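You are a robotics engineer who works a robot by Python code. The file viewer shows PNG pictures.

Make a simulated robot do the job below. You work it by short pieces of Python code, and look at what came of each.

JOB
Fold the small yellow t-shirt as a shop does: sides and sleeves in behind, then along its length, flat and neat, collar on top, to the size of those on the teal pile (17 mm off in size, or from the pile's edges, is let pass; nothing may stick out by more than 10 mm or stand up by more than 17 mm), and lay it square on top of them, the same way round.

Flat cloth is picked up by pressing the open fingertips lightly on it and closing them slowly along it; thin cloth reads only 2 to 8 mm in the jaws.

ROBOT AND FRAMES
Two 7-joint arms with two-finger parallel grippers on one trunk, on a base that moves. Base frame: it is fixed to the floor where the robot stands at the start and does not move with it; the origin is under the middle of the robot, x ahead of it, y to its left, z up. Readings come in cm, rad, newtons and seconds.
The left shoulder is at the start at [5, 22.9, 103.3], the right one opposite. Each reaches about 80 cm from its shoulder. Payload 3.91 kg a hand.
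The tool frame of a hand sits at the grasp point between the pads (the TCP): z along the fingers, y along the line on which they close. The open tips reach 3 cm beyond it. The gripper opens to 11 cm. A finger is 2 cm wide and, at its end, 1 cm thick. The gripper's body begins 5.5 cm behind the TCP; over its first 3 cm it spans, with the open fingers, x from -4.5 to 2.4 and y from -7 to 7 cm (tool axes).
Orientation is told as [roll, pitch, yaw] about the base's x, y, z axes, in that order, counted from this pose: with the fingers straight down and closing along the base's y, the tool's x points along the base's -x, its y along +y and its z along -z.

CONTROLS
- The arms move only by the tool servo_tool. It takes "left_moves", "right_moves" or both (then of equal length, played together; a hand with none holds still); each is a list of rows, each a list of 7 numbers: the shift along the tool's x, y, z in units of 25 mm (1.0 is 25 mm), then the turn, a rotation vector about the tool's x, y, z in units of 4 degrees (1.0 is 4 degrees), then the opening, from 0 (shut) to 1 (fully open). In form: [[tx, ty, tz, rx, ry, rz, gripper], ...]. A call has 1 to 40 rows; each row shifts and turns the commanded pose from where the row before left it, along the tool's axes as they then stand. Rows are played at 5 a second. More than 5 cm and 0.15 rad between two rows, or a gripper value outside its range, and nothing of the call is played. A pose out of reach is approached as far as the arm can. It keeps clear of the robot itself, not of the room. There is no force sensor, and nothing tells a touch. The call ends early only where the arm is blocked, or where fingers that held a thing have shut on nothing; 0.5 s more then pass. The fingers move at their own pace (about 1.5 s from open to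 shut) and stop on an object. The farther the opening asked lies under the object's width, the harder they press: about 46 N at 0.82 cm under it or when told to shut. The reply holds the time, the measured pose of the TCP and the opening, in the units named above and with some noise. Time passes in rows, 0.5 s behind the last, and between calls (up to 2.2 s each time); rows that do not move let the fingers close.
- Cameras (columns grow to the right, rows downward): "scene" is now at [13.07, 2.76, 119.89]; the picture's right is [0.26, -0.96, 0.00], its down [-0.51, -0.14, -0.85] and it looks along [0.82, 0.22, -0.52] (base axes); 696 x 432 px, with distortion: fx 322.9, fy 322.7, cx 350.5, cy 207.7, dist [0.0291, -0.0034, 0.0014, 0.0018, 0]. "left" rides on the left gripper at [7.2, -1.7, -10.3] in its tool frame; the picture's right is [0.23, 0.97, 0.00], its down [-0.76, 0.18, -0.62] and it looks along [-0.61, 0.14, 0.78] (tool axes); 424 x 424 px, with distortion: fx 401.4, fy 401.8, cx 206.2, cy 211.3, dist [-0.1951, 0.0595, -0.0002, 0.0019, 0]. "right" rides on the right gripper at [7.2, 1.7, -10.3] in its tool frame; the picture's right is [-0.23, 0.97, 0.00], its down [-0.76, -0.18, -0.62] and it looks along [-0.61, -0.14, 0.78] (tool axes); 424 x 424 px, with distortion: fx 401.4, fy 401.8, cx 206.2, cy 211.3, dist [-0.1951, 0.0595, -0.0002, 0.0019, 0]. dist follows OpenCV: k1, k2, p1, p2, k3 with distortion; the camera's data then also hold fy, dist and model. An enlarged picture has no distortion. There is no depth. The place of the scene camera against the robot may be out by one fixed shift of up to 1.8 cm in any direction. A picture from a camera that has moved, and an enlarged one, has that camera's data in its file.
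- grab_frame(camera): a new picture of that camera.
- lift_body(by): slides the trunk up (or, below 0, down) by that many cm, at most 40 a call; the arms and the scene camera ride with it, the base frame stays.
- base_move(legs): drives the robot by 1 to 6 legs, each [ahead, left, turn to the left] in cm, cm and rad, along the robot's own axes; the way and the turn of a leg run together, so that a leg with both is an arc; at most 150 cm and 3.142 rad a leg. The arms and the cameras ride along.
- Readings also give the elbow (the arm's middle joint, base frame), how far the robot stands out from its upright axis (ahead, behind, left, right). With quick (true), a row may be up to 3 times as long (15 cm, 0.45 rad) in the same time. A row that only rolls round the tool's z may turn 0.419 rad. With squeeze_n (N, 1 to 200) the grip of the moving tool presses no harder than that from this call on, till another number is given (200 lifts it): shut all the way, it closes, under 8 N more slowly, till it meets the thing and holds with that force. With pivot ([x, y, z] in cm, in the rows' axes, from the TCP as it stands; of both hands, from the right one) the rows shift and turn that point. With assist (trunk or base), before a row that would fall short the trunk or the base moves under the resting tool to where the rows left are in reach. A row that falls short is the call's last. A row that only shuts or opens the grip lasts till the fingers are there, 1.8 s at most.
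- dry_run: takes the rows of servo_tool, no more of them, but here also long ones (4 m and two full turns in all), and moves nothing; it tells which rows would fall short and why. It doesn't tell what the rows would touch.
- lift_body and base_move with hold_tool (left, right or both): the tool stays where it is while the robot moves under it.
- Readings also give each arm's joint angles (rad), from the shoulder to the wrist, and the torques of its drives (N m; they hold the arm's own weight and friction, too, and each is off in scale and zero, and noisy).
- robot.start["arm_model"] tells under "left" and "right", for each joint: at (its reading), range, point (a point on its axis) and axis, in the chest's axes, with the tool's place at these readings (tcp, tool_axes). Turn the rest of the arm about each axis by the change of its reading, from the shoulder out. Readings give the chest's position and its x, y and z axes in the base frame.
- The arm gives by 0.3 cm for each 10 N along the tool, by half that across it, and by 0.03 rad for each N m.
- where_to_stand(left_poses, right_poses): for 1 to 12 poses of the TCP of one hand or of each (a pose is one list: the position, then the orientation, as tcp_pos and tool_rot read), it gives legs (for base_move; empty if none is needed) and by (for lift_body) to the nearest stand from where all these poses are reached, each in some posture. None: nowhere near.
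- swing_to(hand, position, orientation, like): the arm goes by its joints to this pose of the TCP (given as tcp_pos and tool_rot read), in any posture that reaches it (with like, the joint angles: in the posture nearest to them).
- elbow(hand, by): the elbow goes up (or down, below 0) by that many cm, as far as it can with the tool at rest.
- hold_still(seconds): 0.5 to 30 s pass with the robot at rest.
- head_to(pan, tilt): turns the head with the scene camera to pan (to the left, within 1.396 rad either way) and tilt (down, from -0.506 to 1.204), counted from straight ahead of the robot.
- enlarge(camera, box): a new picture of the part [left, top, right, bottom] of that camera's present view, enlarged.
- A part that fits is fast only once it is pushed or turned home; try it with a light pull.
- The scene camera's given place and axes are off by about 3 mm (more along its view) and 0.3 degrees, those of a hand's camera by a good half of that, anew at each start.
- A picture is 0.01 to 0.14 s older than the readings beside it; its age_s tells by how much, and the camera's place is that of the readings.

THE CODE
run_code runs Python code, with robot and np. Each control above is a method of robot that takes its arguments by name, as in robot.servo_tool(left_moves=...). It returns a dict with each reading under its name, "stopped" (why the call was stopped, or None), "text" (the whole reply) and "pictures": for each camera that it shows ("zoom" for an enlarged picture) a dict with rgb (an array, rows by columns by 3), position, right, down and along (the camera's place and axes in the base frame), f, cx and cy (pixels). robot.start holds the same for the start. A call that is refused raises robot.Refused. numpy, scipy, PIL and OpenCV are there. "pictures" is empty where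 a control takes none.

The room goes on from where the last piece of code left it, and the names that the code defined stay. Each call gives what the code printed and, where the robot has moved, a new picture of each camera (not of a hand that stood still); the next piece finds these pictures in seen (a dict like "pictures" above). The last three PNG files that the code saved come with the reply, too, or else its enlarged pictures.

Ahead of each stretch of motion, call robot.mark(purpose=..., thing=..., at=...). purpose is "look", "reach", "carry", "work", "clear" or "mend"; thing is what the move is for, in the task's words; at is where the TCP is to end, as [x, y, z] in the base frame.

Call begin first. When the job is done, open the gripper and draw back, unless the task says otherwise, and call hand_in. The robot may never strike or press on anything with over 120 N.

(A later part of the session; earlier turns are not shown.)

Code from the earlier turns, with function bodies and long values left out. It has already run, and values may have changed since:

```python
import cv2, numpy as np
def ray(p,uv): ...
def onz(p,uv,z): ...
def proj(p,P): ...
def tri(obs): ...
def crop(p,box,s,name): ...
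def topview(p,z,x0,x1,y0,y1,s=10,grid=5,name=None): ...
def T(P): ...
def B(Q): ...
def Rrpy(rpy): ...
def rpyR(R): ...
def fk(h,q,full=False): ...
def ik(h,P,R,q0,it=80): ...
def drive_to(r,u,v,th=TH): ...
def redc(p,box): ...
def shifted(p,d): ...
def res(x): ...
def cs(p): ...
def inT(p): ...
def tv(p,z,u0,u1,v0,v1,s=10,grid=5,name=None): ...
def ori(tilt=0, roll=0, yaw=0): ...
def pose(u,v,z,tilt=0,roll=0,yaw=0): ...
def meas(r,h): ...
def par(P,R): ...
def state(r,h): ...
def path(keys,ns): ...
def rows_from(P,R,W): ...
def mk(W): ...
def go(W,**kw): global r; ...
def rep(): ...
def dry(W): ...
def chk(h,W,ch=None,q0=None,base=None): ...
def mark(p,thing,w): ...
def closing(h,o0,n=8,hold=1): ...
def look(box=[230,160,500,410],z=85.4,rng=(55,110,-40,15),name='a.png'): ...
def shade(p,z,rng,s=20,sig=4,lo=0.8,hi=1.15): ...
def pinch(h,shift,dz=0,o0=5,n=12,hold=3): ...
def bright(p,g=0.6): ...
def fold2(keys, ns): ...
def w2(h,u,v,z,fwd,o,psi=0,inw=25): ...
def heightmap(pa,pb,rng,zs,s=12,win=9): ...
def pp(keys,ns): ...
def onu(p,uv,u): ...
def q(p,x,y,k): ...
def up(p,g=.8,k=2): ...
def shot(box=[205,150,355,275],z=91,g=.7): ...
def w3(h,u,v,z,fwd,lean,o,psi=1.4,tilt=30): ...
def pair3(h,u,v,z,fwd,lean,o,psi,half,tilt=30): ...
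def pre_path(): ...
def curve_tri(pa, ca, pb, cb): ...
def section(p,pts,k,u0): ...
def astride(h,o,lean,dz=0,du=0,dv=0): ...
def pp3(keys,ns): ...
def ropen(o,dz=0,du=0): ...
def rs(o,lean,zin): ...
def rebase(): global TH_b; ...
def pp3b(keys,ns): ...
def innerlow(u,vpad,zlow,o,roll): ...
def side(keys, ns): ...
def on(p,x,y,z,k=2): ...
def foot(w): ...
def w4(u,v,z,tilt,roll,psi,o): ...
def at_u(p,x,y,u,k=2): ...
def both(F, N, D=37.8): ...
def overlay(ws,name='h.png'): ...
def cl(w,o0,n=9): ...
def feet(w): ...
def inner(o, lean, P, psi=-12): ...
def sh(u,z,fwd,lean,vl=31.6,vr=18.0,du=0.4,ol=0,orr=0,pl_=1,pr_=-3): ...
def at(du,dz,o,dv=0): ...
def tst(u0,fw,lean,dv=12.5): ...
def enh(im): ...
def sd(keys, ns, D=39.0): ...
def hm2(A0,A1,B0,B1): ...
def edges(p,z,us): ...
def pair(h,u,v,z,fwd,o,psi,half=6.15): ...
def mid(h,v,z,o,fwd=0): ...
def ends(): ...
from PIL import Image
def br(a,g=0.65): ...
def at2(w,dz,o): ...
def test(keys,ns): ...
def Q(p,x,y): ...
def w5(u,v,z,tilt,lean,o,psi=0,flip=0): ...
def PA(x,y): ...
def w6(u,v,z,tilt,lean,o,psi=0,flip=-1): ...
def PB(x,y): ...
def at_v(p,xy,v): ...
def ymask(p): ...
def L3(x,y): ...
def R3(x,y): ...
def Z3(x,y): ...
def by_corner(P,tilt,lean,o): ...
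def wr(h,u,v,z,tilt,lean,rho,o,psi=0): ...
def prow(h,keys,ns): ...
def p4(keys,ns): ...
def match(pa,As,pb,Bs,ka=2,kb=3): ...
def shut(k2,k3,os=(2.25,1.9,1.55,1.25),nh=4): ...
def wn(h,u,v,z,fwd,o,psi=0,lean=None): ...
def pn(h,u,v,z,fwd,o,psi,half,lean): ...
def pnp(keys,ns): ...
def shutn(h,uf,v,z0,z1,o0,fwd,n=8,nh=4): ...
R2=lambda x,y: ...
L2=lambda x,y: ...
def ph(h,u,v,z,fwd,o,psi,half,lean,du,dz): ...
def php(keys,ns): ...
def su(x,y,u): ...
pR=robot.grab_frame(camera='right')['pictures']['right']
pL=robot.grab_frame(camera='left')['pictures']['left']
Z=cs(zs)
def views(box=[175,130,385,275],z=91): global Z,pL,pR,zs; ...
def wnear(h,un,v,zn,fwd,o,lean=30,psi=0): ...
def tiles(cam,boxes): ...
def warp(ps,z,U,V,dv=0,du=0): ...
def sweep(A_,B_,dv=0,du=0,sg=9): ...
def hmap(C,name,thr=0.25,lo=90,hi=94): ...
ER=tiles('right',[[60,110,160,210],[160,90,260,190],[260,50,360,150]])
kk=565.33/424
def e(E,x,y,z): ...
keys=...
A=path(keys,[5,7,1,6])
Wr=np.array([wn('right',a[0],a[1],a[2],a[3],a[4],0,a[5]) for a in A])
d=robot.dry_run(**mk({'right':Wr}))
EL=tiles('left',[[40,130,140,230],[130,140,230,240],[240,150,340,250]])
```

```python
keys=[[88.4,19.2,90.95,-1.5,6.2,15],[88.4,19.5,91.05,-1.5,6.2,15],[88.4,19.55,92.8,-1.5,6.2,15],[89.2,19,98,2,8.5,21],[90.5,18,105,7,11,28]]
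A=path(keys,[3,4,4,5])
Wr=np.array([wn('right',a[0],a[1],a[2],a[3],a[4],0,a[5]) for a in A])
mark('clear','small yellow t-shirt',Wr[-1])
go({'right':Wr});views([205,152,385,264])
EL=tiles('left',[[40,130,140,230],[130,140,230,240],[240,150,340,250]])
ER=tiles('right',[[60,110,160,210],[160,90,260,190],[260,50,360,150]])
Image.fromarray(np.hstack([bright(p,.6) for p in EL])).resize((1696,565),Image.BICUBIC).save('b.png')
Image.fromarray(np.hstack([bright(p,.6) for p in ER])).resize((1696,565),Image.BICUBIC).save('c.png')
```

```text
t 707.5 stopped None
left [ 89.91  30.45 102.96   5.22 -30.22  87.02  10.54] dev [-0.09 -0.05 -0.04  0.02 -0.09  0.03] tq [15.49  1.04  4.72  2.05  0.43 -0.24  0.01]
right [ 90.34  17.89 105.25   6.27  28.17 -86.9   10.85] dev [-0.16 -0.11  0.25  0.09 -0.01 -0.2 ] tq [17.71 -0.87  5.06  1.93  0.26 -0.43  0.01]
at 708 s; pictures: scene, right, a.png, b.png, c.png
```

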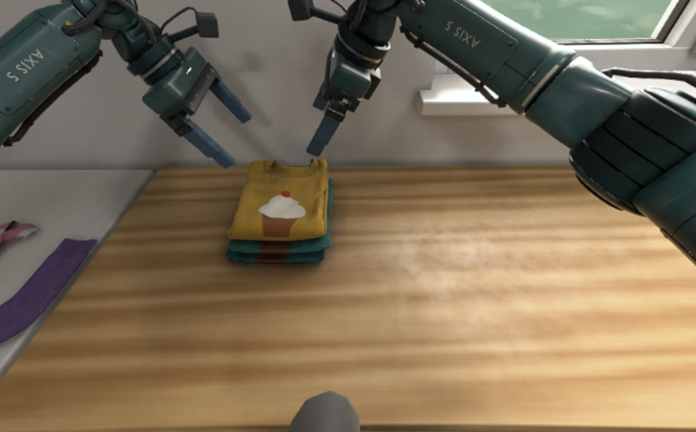

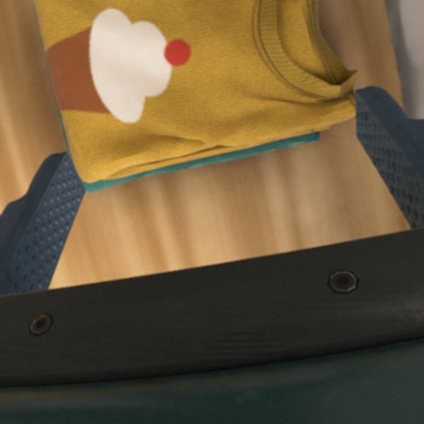

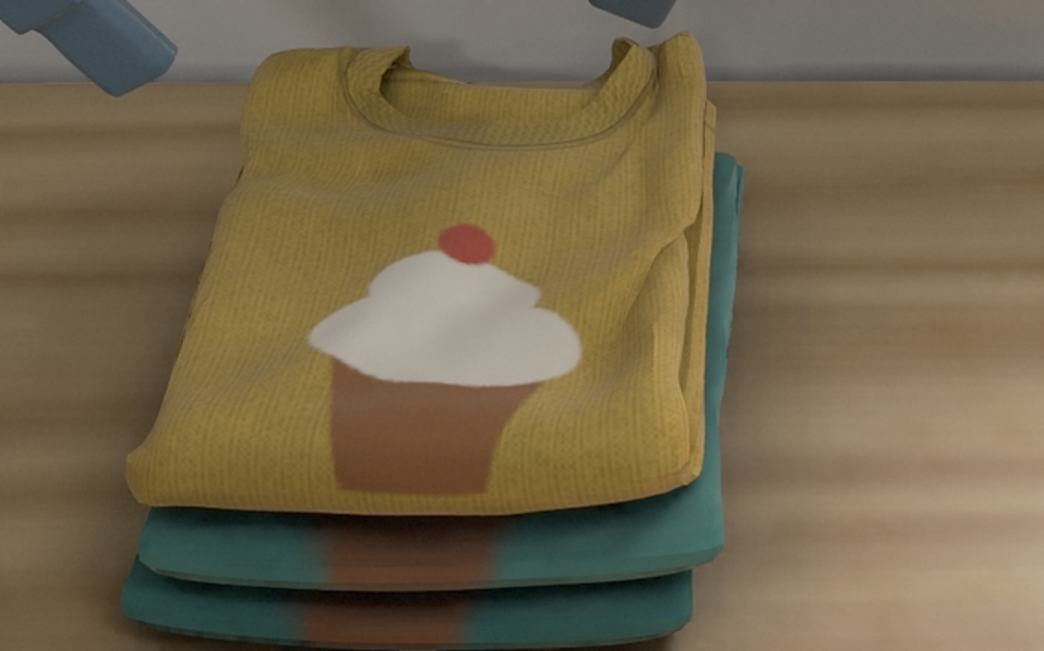

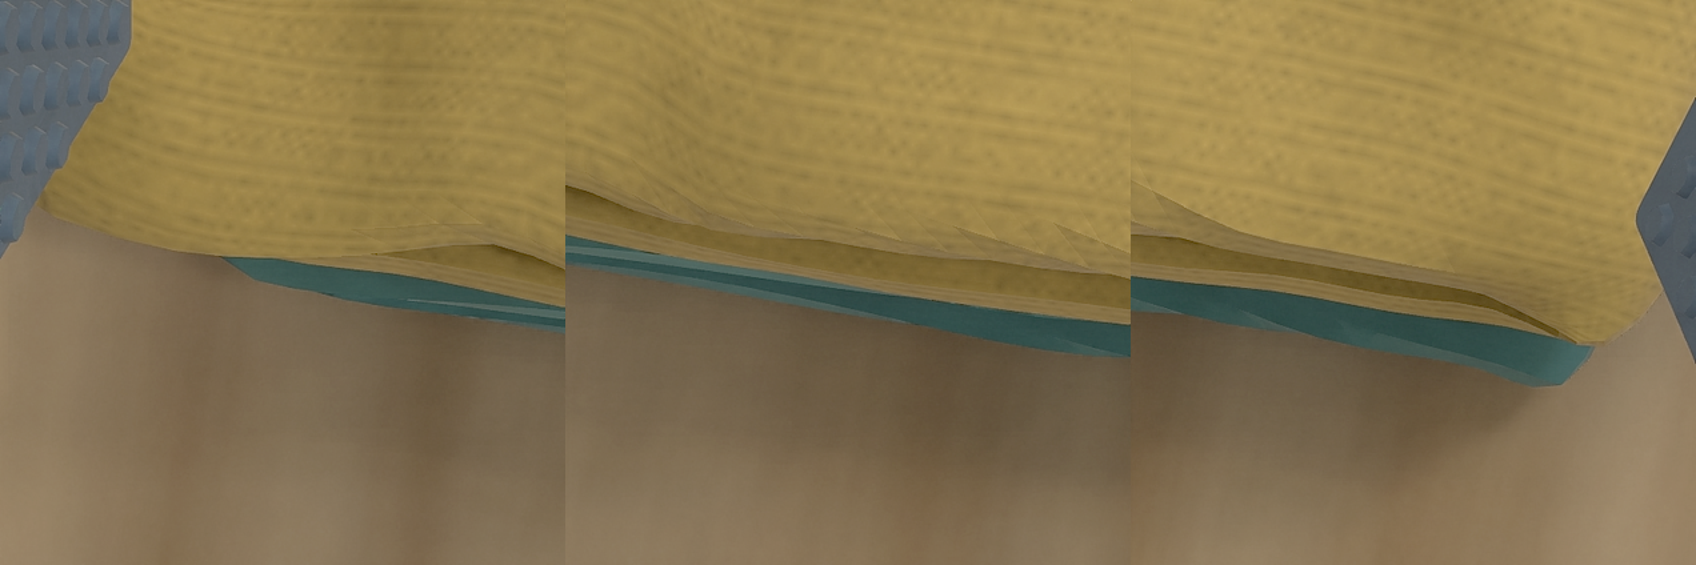

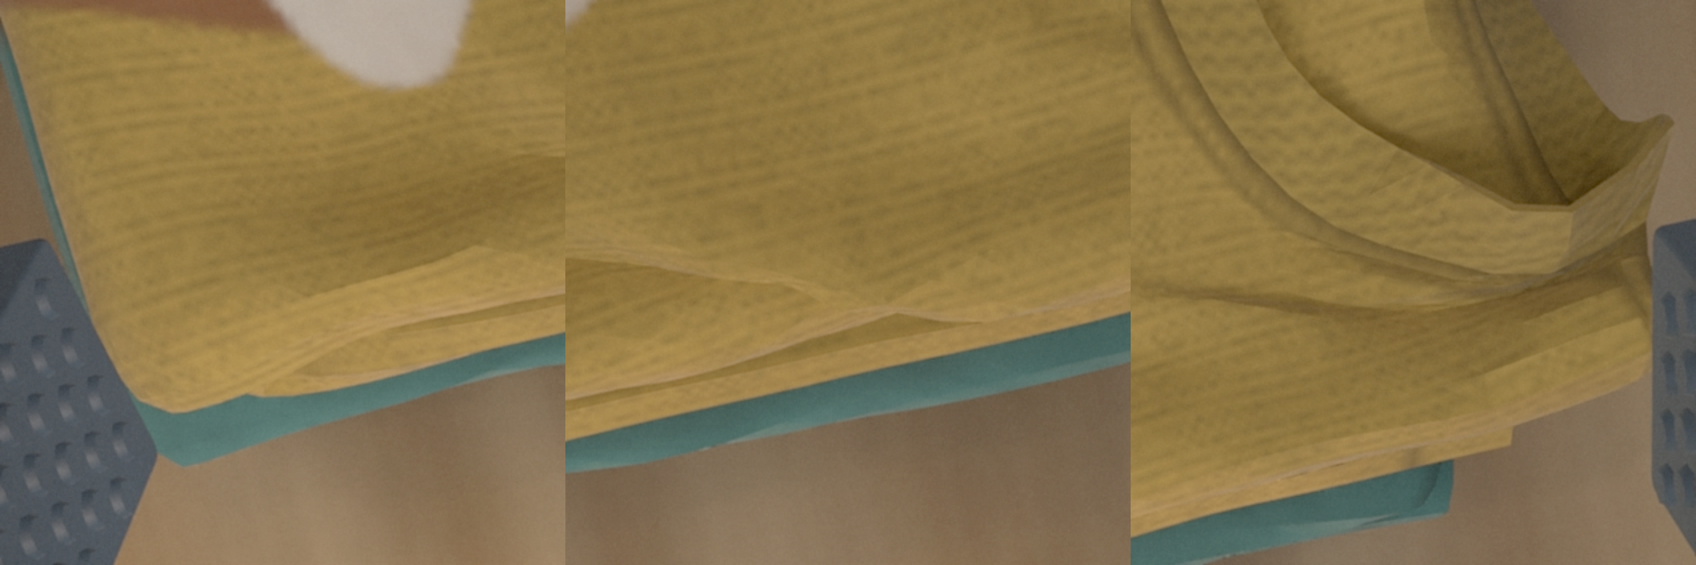

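```python
print('R top',[e(ER,x,y,91) for x,y in[(175,412),(380,330),(550,296),(640,390),(780,345),(895,313),(980,322),(1120,295),(1250,483),(1450,447),(1640,380)]])
print('R low',[e(ER,x,y,89.7) for x,y in[(290,397),(450,362),(640,424),(900,366),(1120,314),(1250,506),(1510,444)]])
print('L top',[e(EL,x,y,91) for x,y in[(50,213),(200,255),(350,256),(490,244),(720,230),(950,255),(1120,274),(1300,252),(1490,294),(1595,343)]])
print('L low',[e(EL,x,y,89.7) for x,y in[(410,277),(550,303),(720,263),(950,300),(1120,323),(1300,295),(1500,327)]])
print('far',e(ER,1672,122,91.7),e(ER,1648,300,91.9),'near',[e(ER,x,y,90.3) for x,y in[(12,40),(62,200),(105,340)]])
print('fold (scene)',[np.round(on(Z,x,y,90.1,1.5),2) for x,y in[(140,503),(300,512),(470,515),(600,505),(690,485)]])
X,er=tri([q(Z,688,32,1.5),q(ER[2],1645-2*565.33,320,kk)]);print('R shoulder',T(X),er)
X,er=tri([q(Z,619,38,1.5),q(ER[2],1672-2*565.33,122,kk)]);print('R tip',T(X),er)
TR=tiles('right',[[x,y,x+140,y+140] for x in(30,130,230) for y in(0,60)])
TL=tiles('left',[[x,y,x+150,y+150] for x in(30,140,230) for y in(0,80)])
TS=[cs(p) for p in tiles('scene',[[222,152,338,224],[218,180,334,252]])]
H1,M1_=hmap(sweep(TR,TS,0.12),'a.png',0.3);H2,M2_=hmap(sweep(TL,TS,0.35),'b.png',0.3)
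Image.fromarray(up(pL)).save('c.png')
```

```text
R top [array([81.44, 17.02, 91.  ]), array([84.46, 17.54, 91.  ]), array([86.85, 17.51, 91.  ]), array([87.97, 17.44, 91.  ]), array([89.9 , 17.64, 91.  ]), array([91.47, 17.73, 91.  ]), array([92.54, 17.39, 91.  ]), array([94.41, 17.36, 91.  ]), array([96.2 , 17.52, 91.  ]), array([99.04, 17.43, 91.  ]), array([101.78,  17.8 ,  91.  ])]
R low [array([82.72, 16.85, 89.7 ]), array([85.08, 16.86, 89.7 ]), array([87.77, 16.96, 89.7 ]), array([91.45, 17.  , 89.7 ]), array([94.55, 17.07, 89.7 ]), array([96.41, 17.17, 89.7 ]), array([100.29,  17.27,  89.7 ])]
L top [array([100.35,  33.63,  91.  ]), array([98.4 , 33.78, 91.  ]), array([96.53, 33.42, 91.  ]), array([94.8 , 32.92, 91.  ]), array([92.63, 33.1 , 91.  ]), array([89.84, 32.85, 91.  ]), array([87.77, 32.67, 91.  ]), array([84.83, 32.5 , 91.  ]), array([82.38, 32.55, 91.  ]), array([80.94, 32.89, 91.  ])]
L low [array([96.01, 33.66, 89.7 ]), array([94.11, 33.64, 89.7 ]), array([92.68, 33.62, 89.7 ]), array([89.72, 33.51, 89.7 ]), array([87.53, 33.37, 89.7 ]), array([84.46, 33.13, 89.7 ]), array([81.79, 33.03, 89.7 ])]
far [102.4   21.04  91.7 ] [101.68  18.82  91.9 ] near [array([80.35, 22.4 , 90.3 ]), array([80.45, 20.17, 90.3 ]), array([80.53, 18.18, 90.3 ])]
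fold (scene) [array([80.38, 33.02, 90.1 ]), array([80.04, 28.33, 90.1 ]), array([79.93, 23.42, 90.1 ]), array([80.32, 19.71, 90.1 ]), array([81.11, 17.15, 90.1 ])]
R shoulder [101.48  18.43  92.26] [2.367302865638233, 7.948023783810556]
R tip [102.59  21.03  91.26] [0.8007813486754978, 3.1564401997176947]
at 708 s; pictures: a.png, b.png, c.png
```

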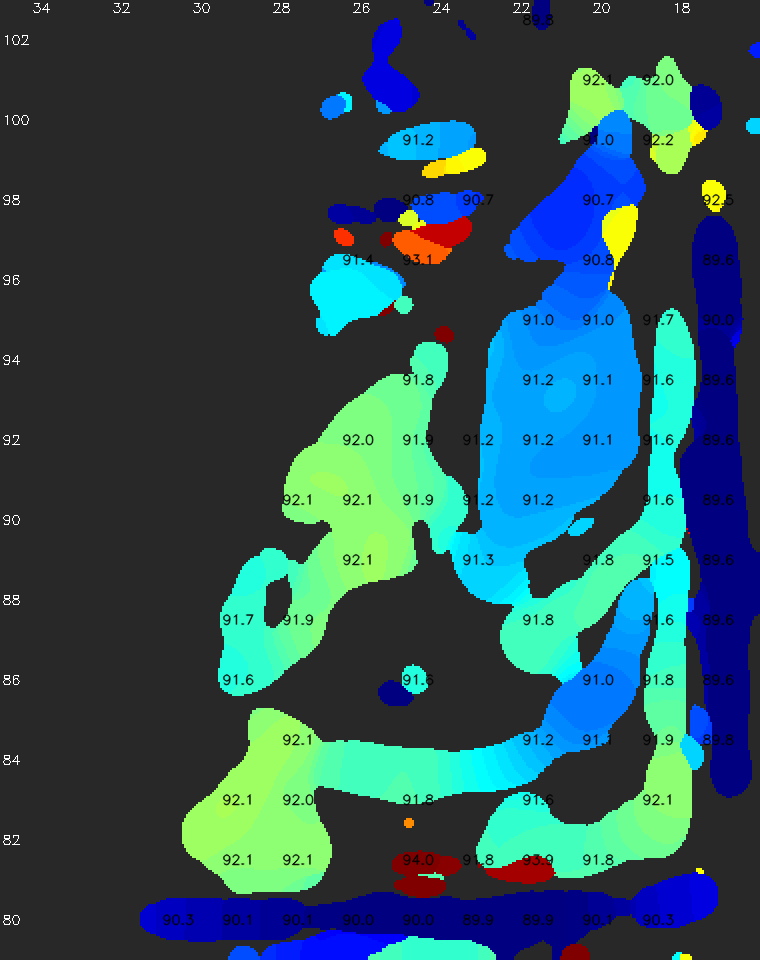

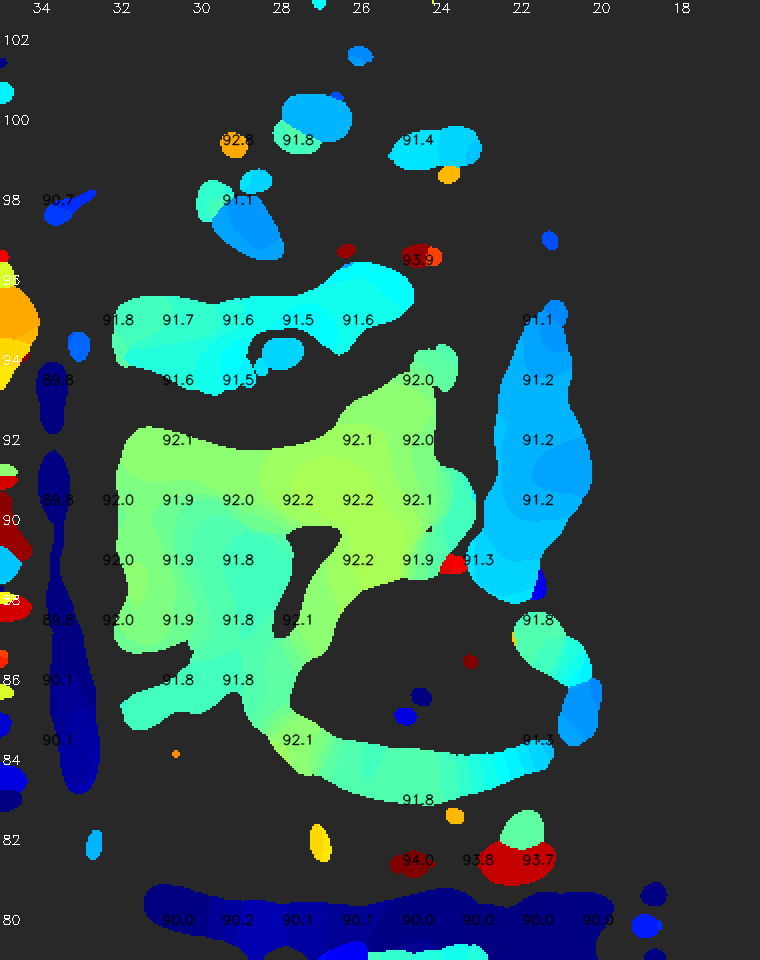

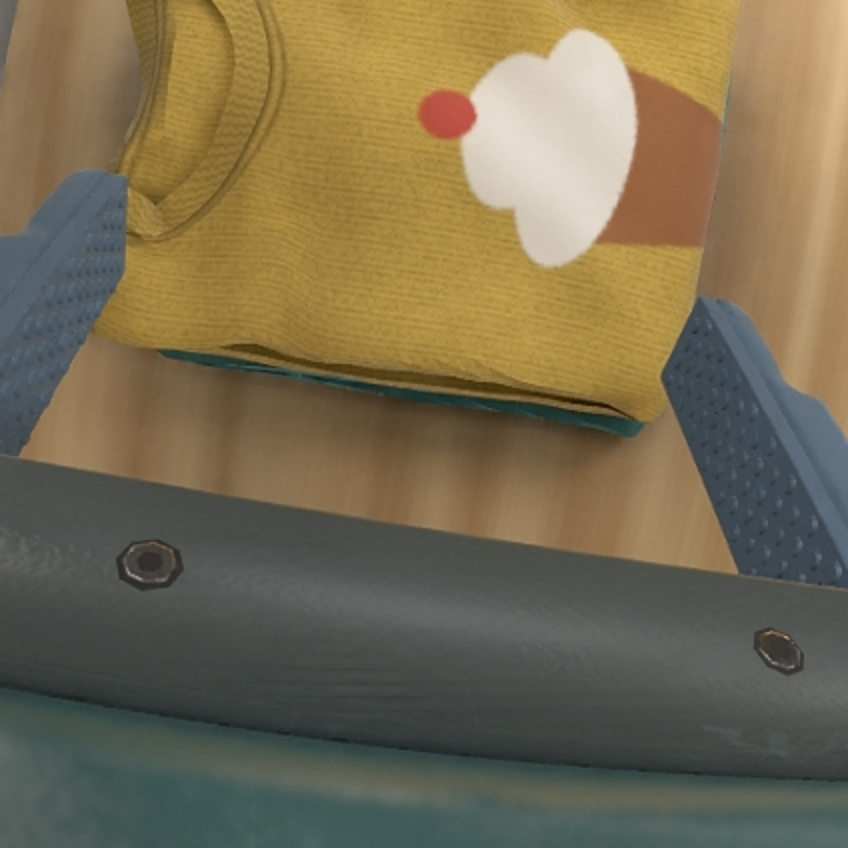

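```python
AL=path([[90,30.5,103,6,10.5,30],[72,41,109,12,11,28]],[12])
AR=path([[90.5,18,105,7,11,28],[72,4,109,12,11,28]],[12])
W={'left':np.array([wn('left',a[0],a[1],a[2],a[3],min(a[4],10.99),0,a[5]) for a in AL]),'right':np.array([wn('right',a[0],a[1],a[2],a[3],min(a[4],10.99),0,a[5]) for a in AR])}
d=robot.dry_run(**mk(W));print(d['text'][:300])
if 'every row is in reach' in d['text']:
    mark('clear','small yellow t-shirt',W['right'][-1])
    go(W)
    zs=robot.enlarge(camera='scene',box=[205,152,385,264])['pictures']['zoom']
    Image.fromarray(bright(zs,.7)).resize((1044,651),Image.BICUBIC).save('a.png')
```

```text
every row is in reach
t 710.4 stopped None
left [ 71.89  40.96 109.05  10.58 -28.81  84.28  10.85] dev [-0.11 -0.04  0.05 -0.   -0.29 -0.02] tq [ 8.02  3.08  4.74 -0.68  0.29 -0.26  0.07]
right [ 71.86   3.97 109.1   10.44  28.68 -84.33  10.85] dev [-0.14 -0.03  0.1  -0.14  0.15 -0.03] tq [11.96 -0.04  4.9  -0.29  0.01 -0.38  0.02]
at 710 s; pictures: scene, right, left, a.png
```

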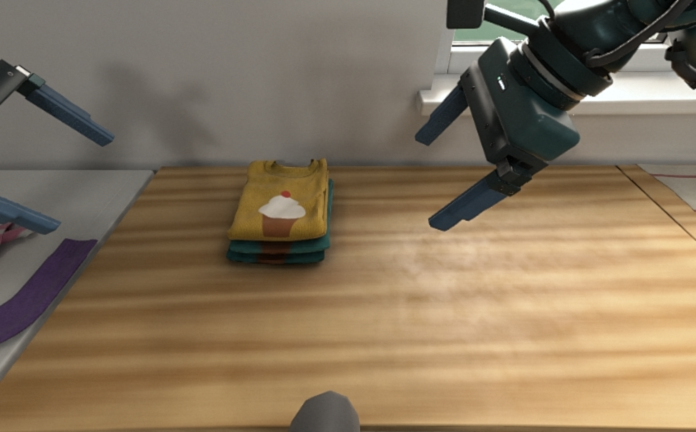

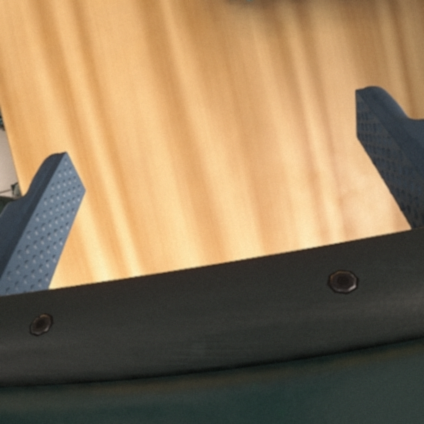

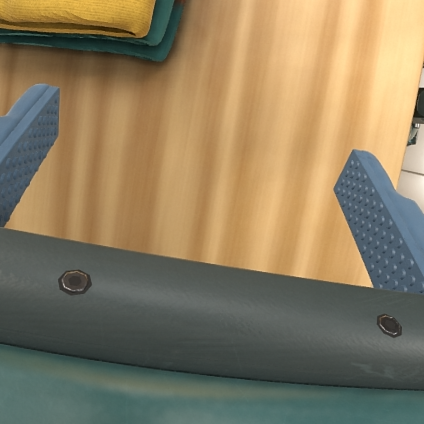

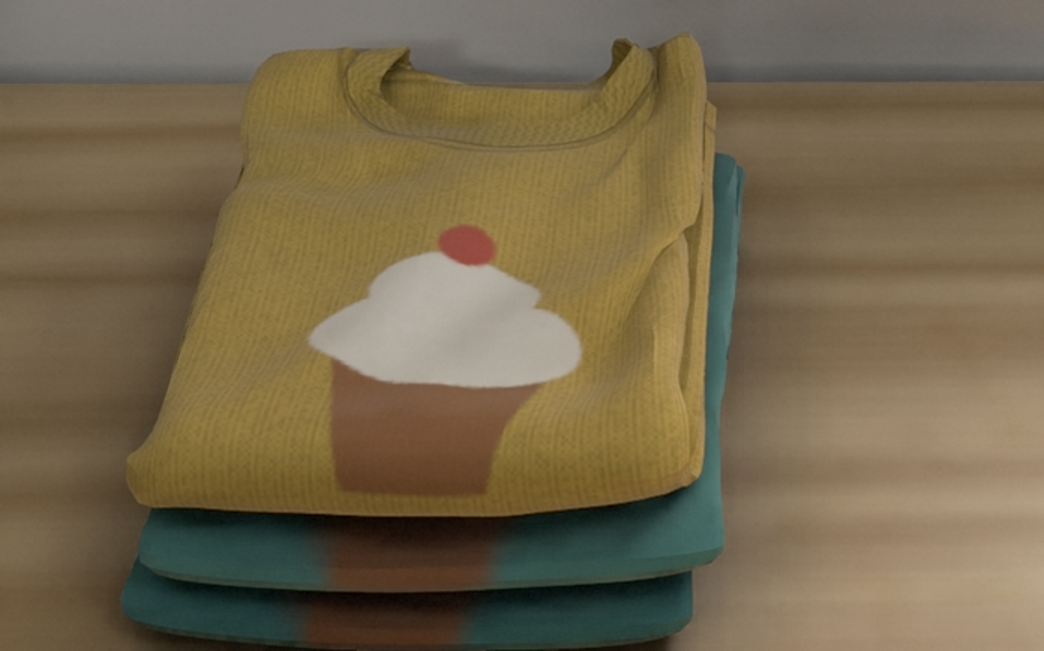

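Request:
hand_in()

```text
Handed in.
```

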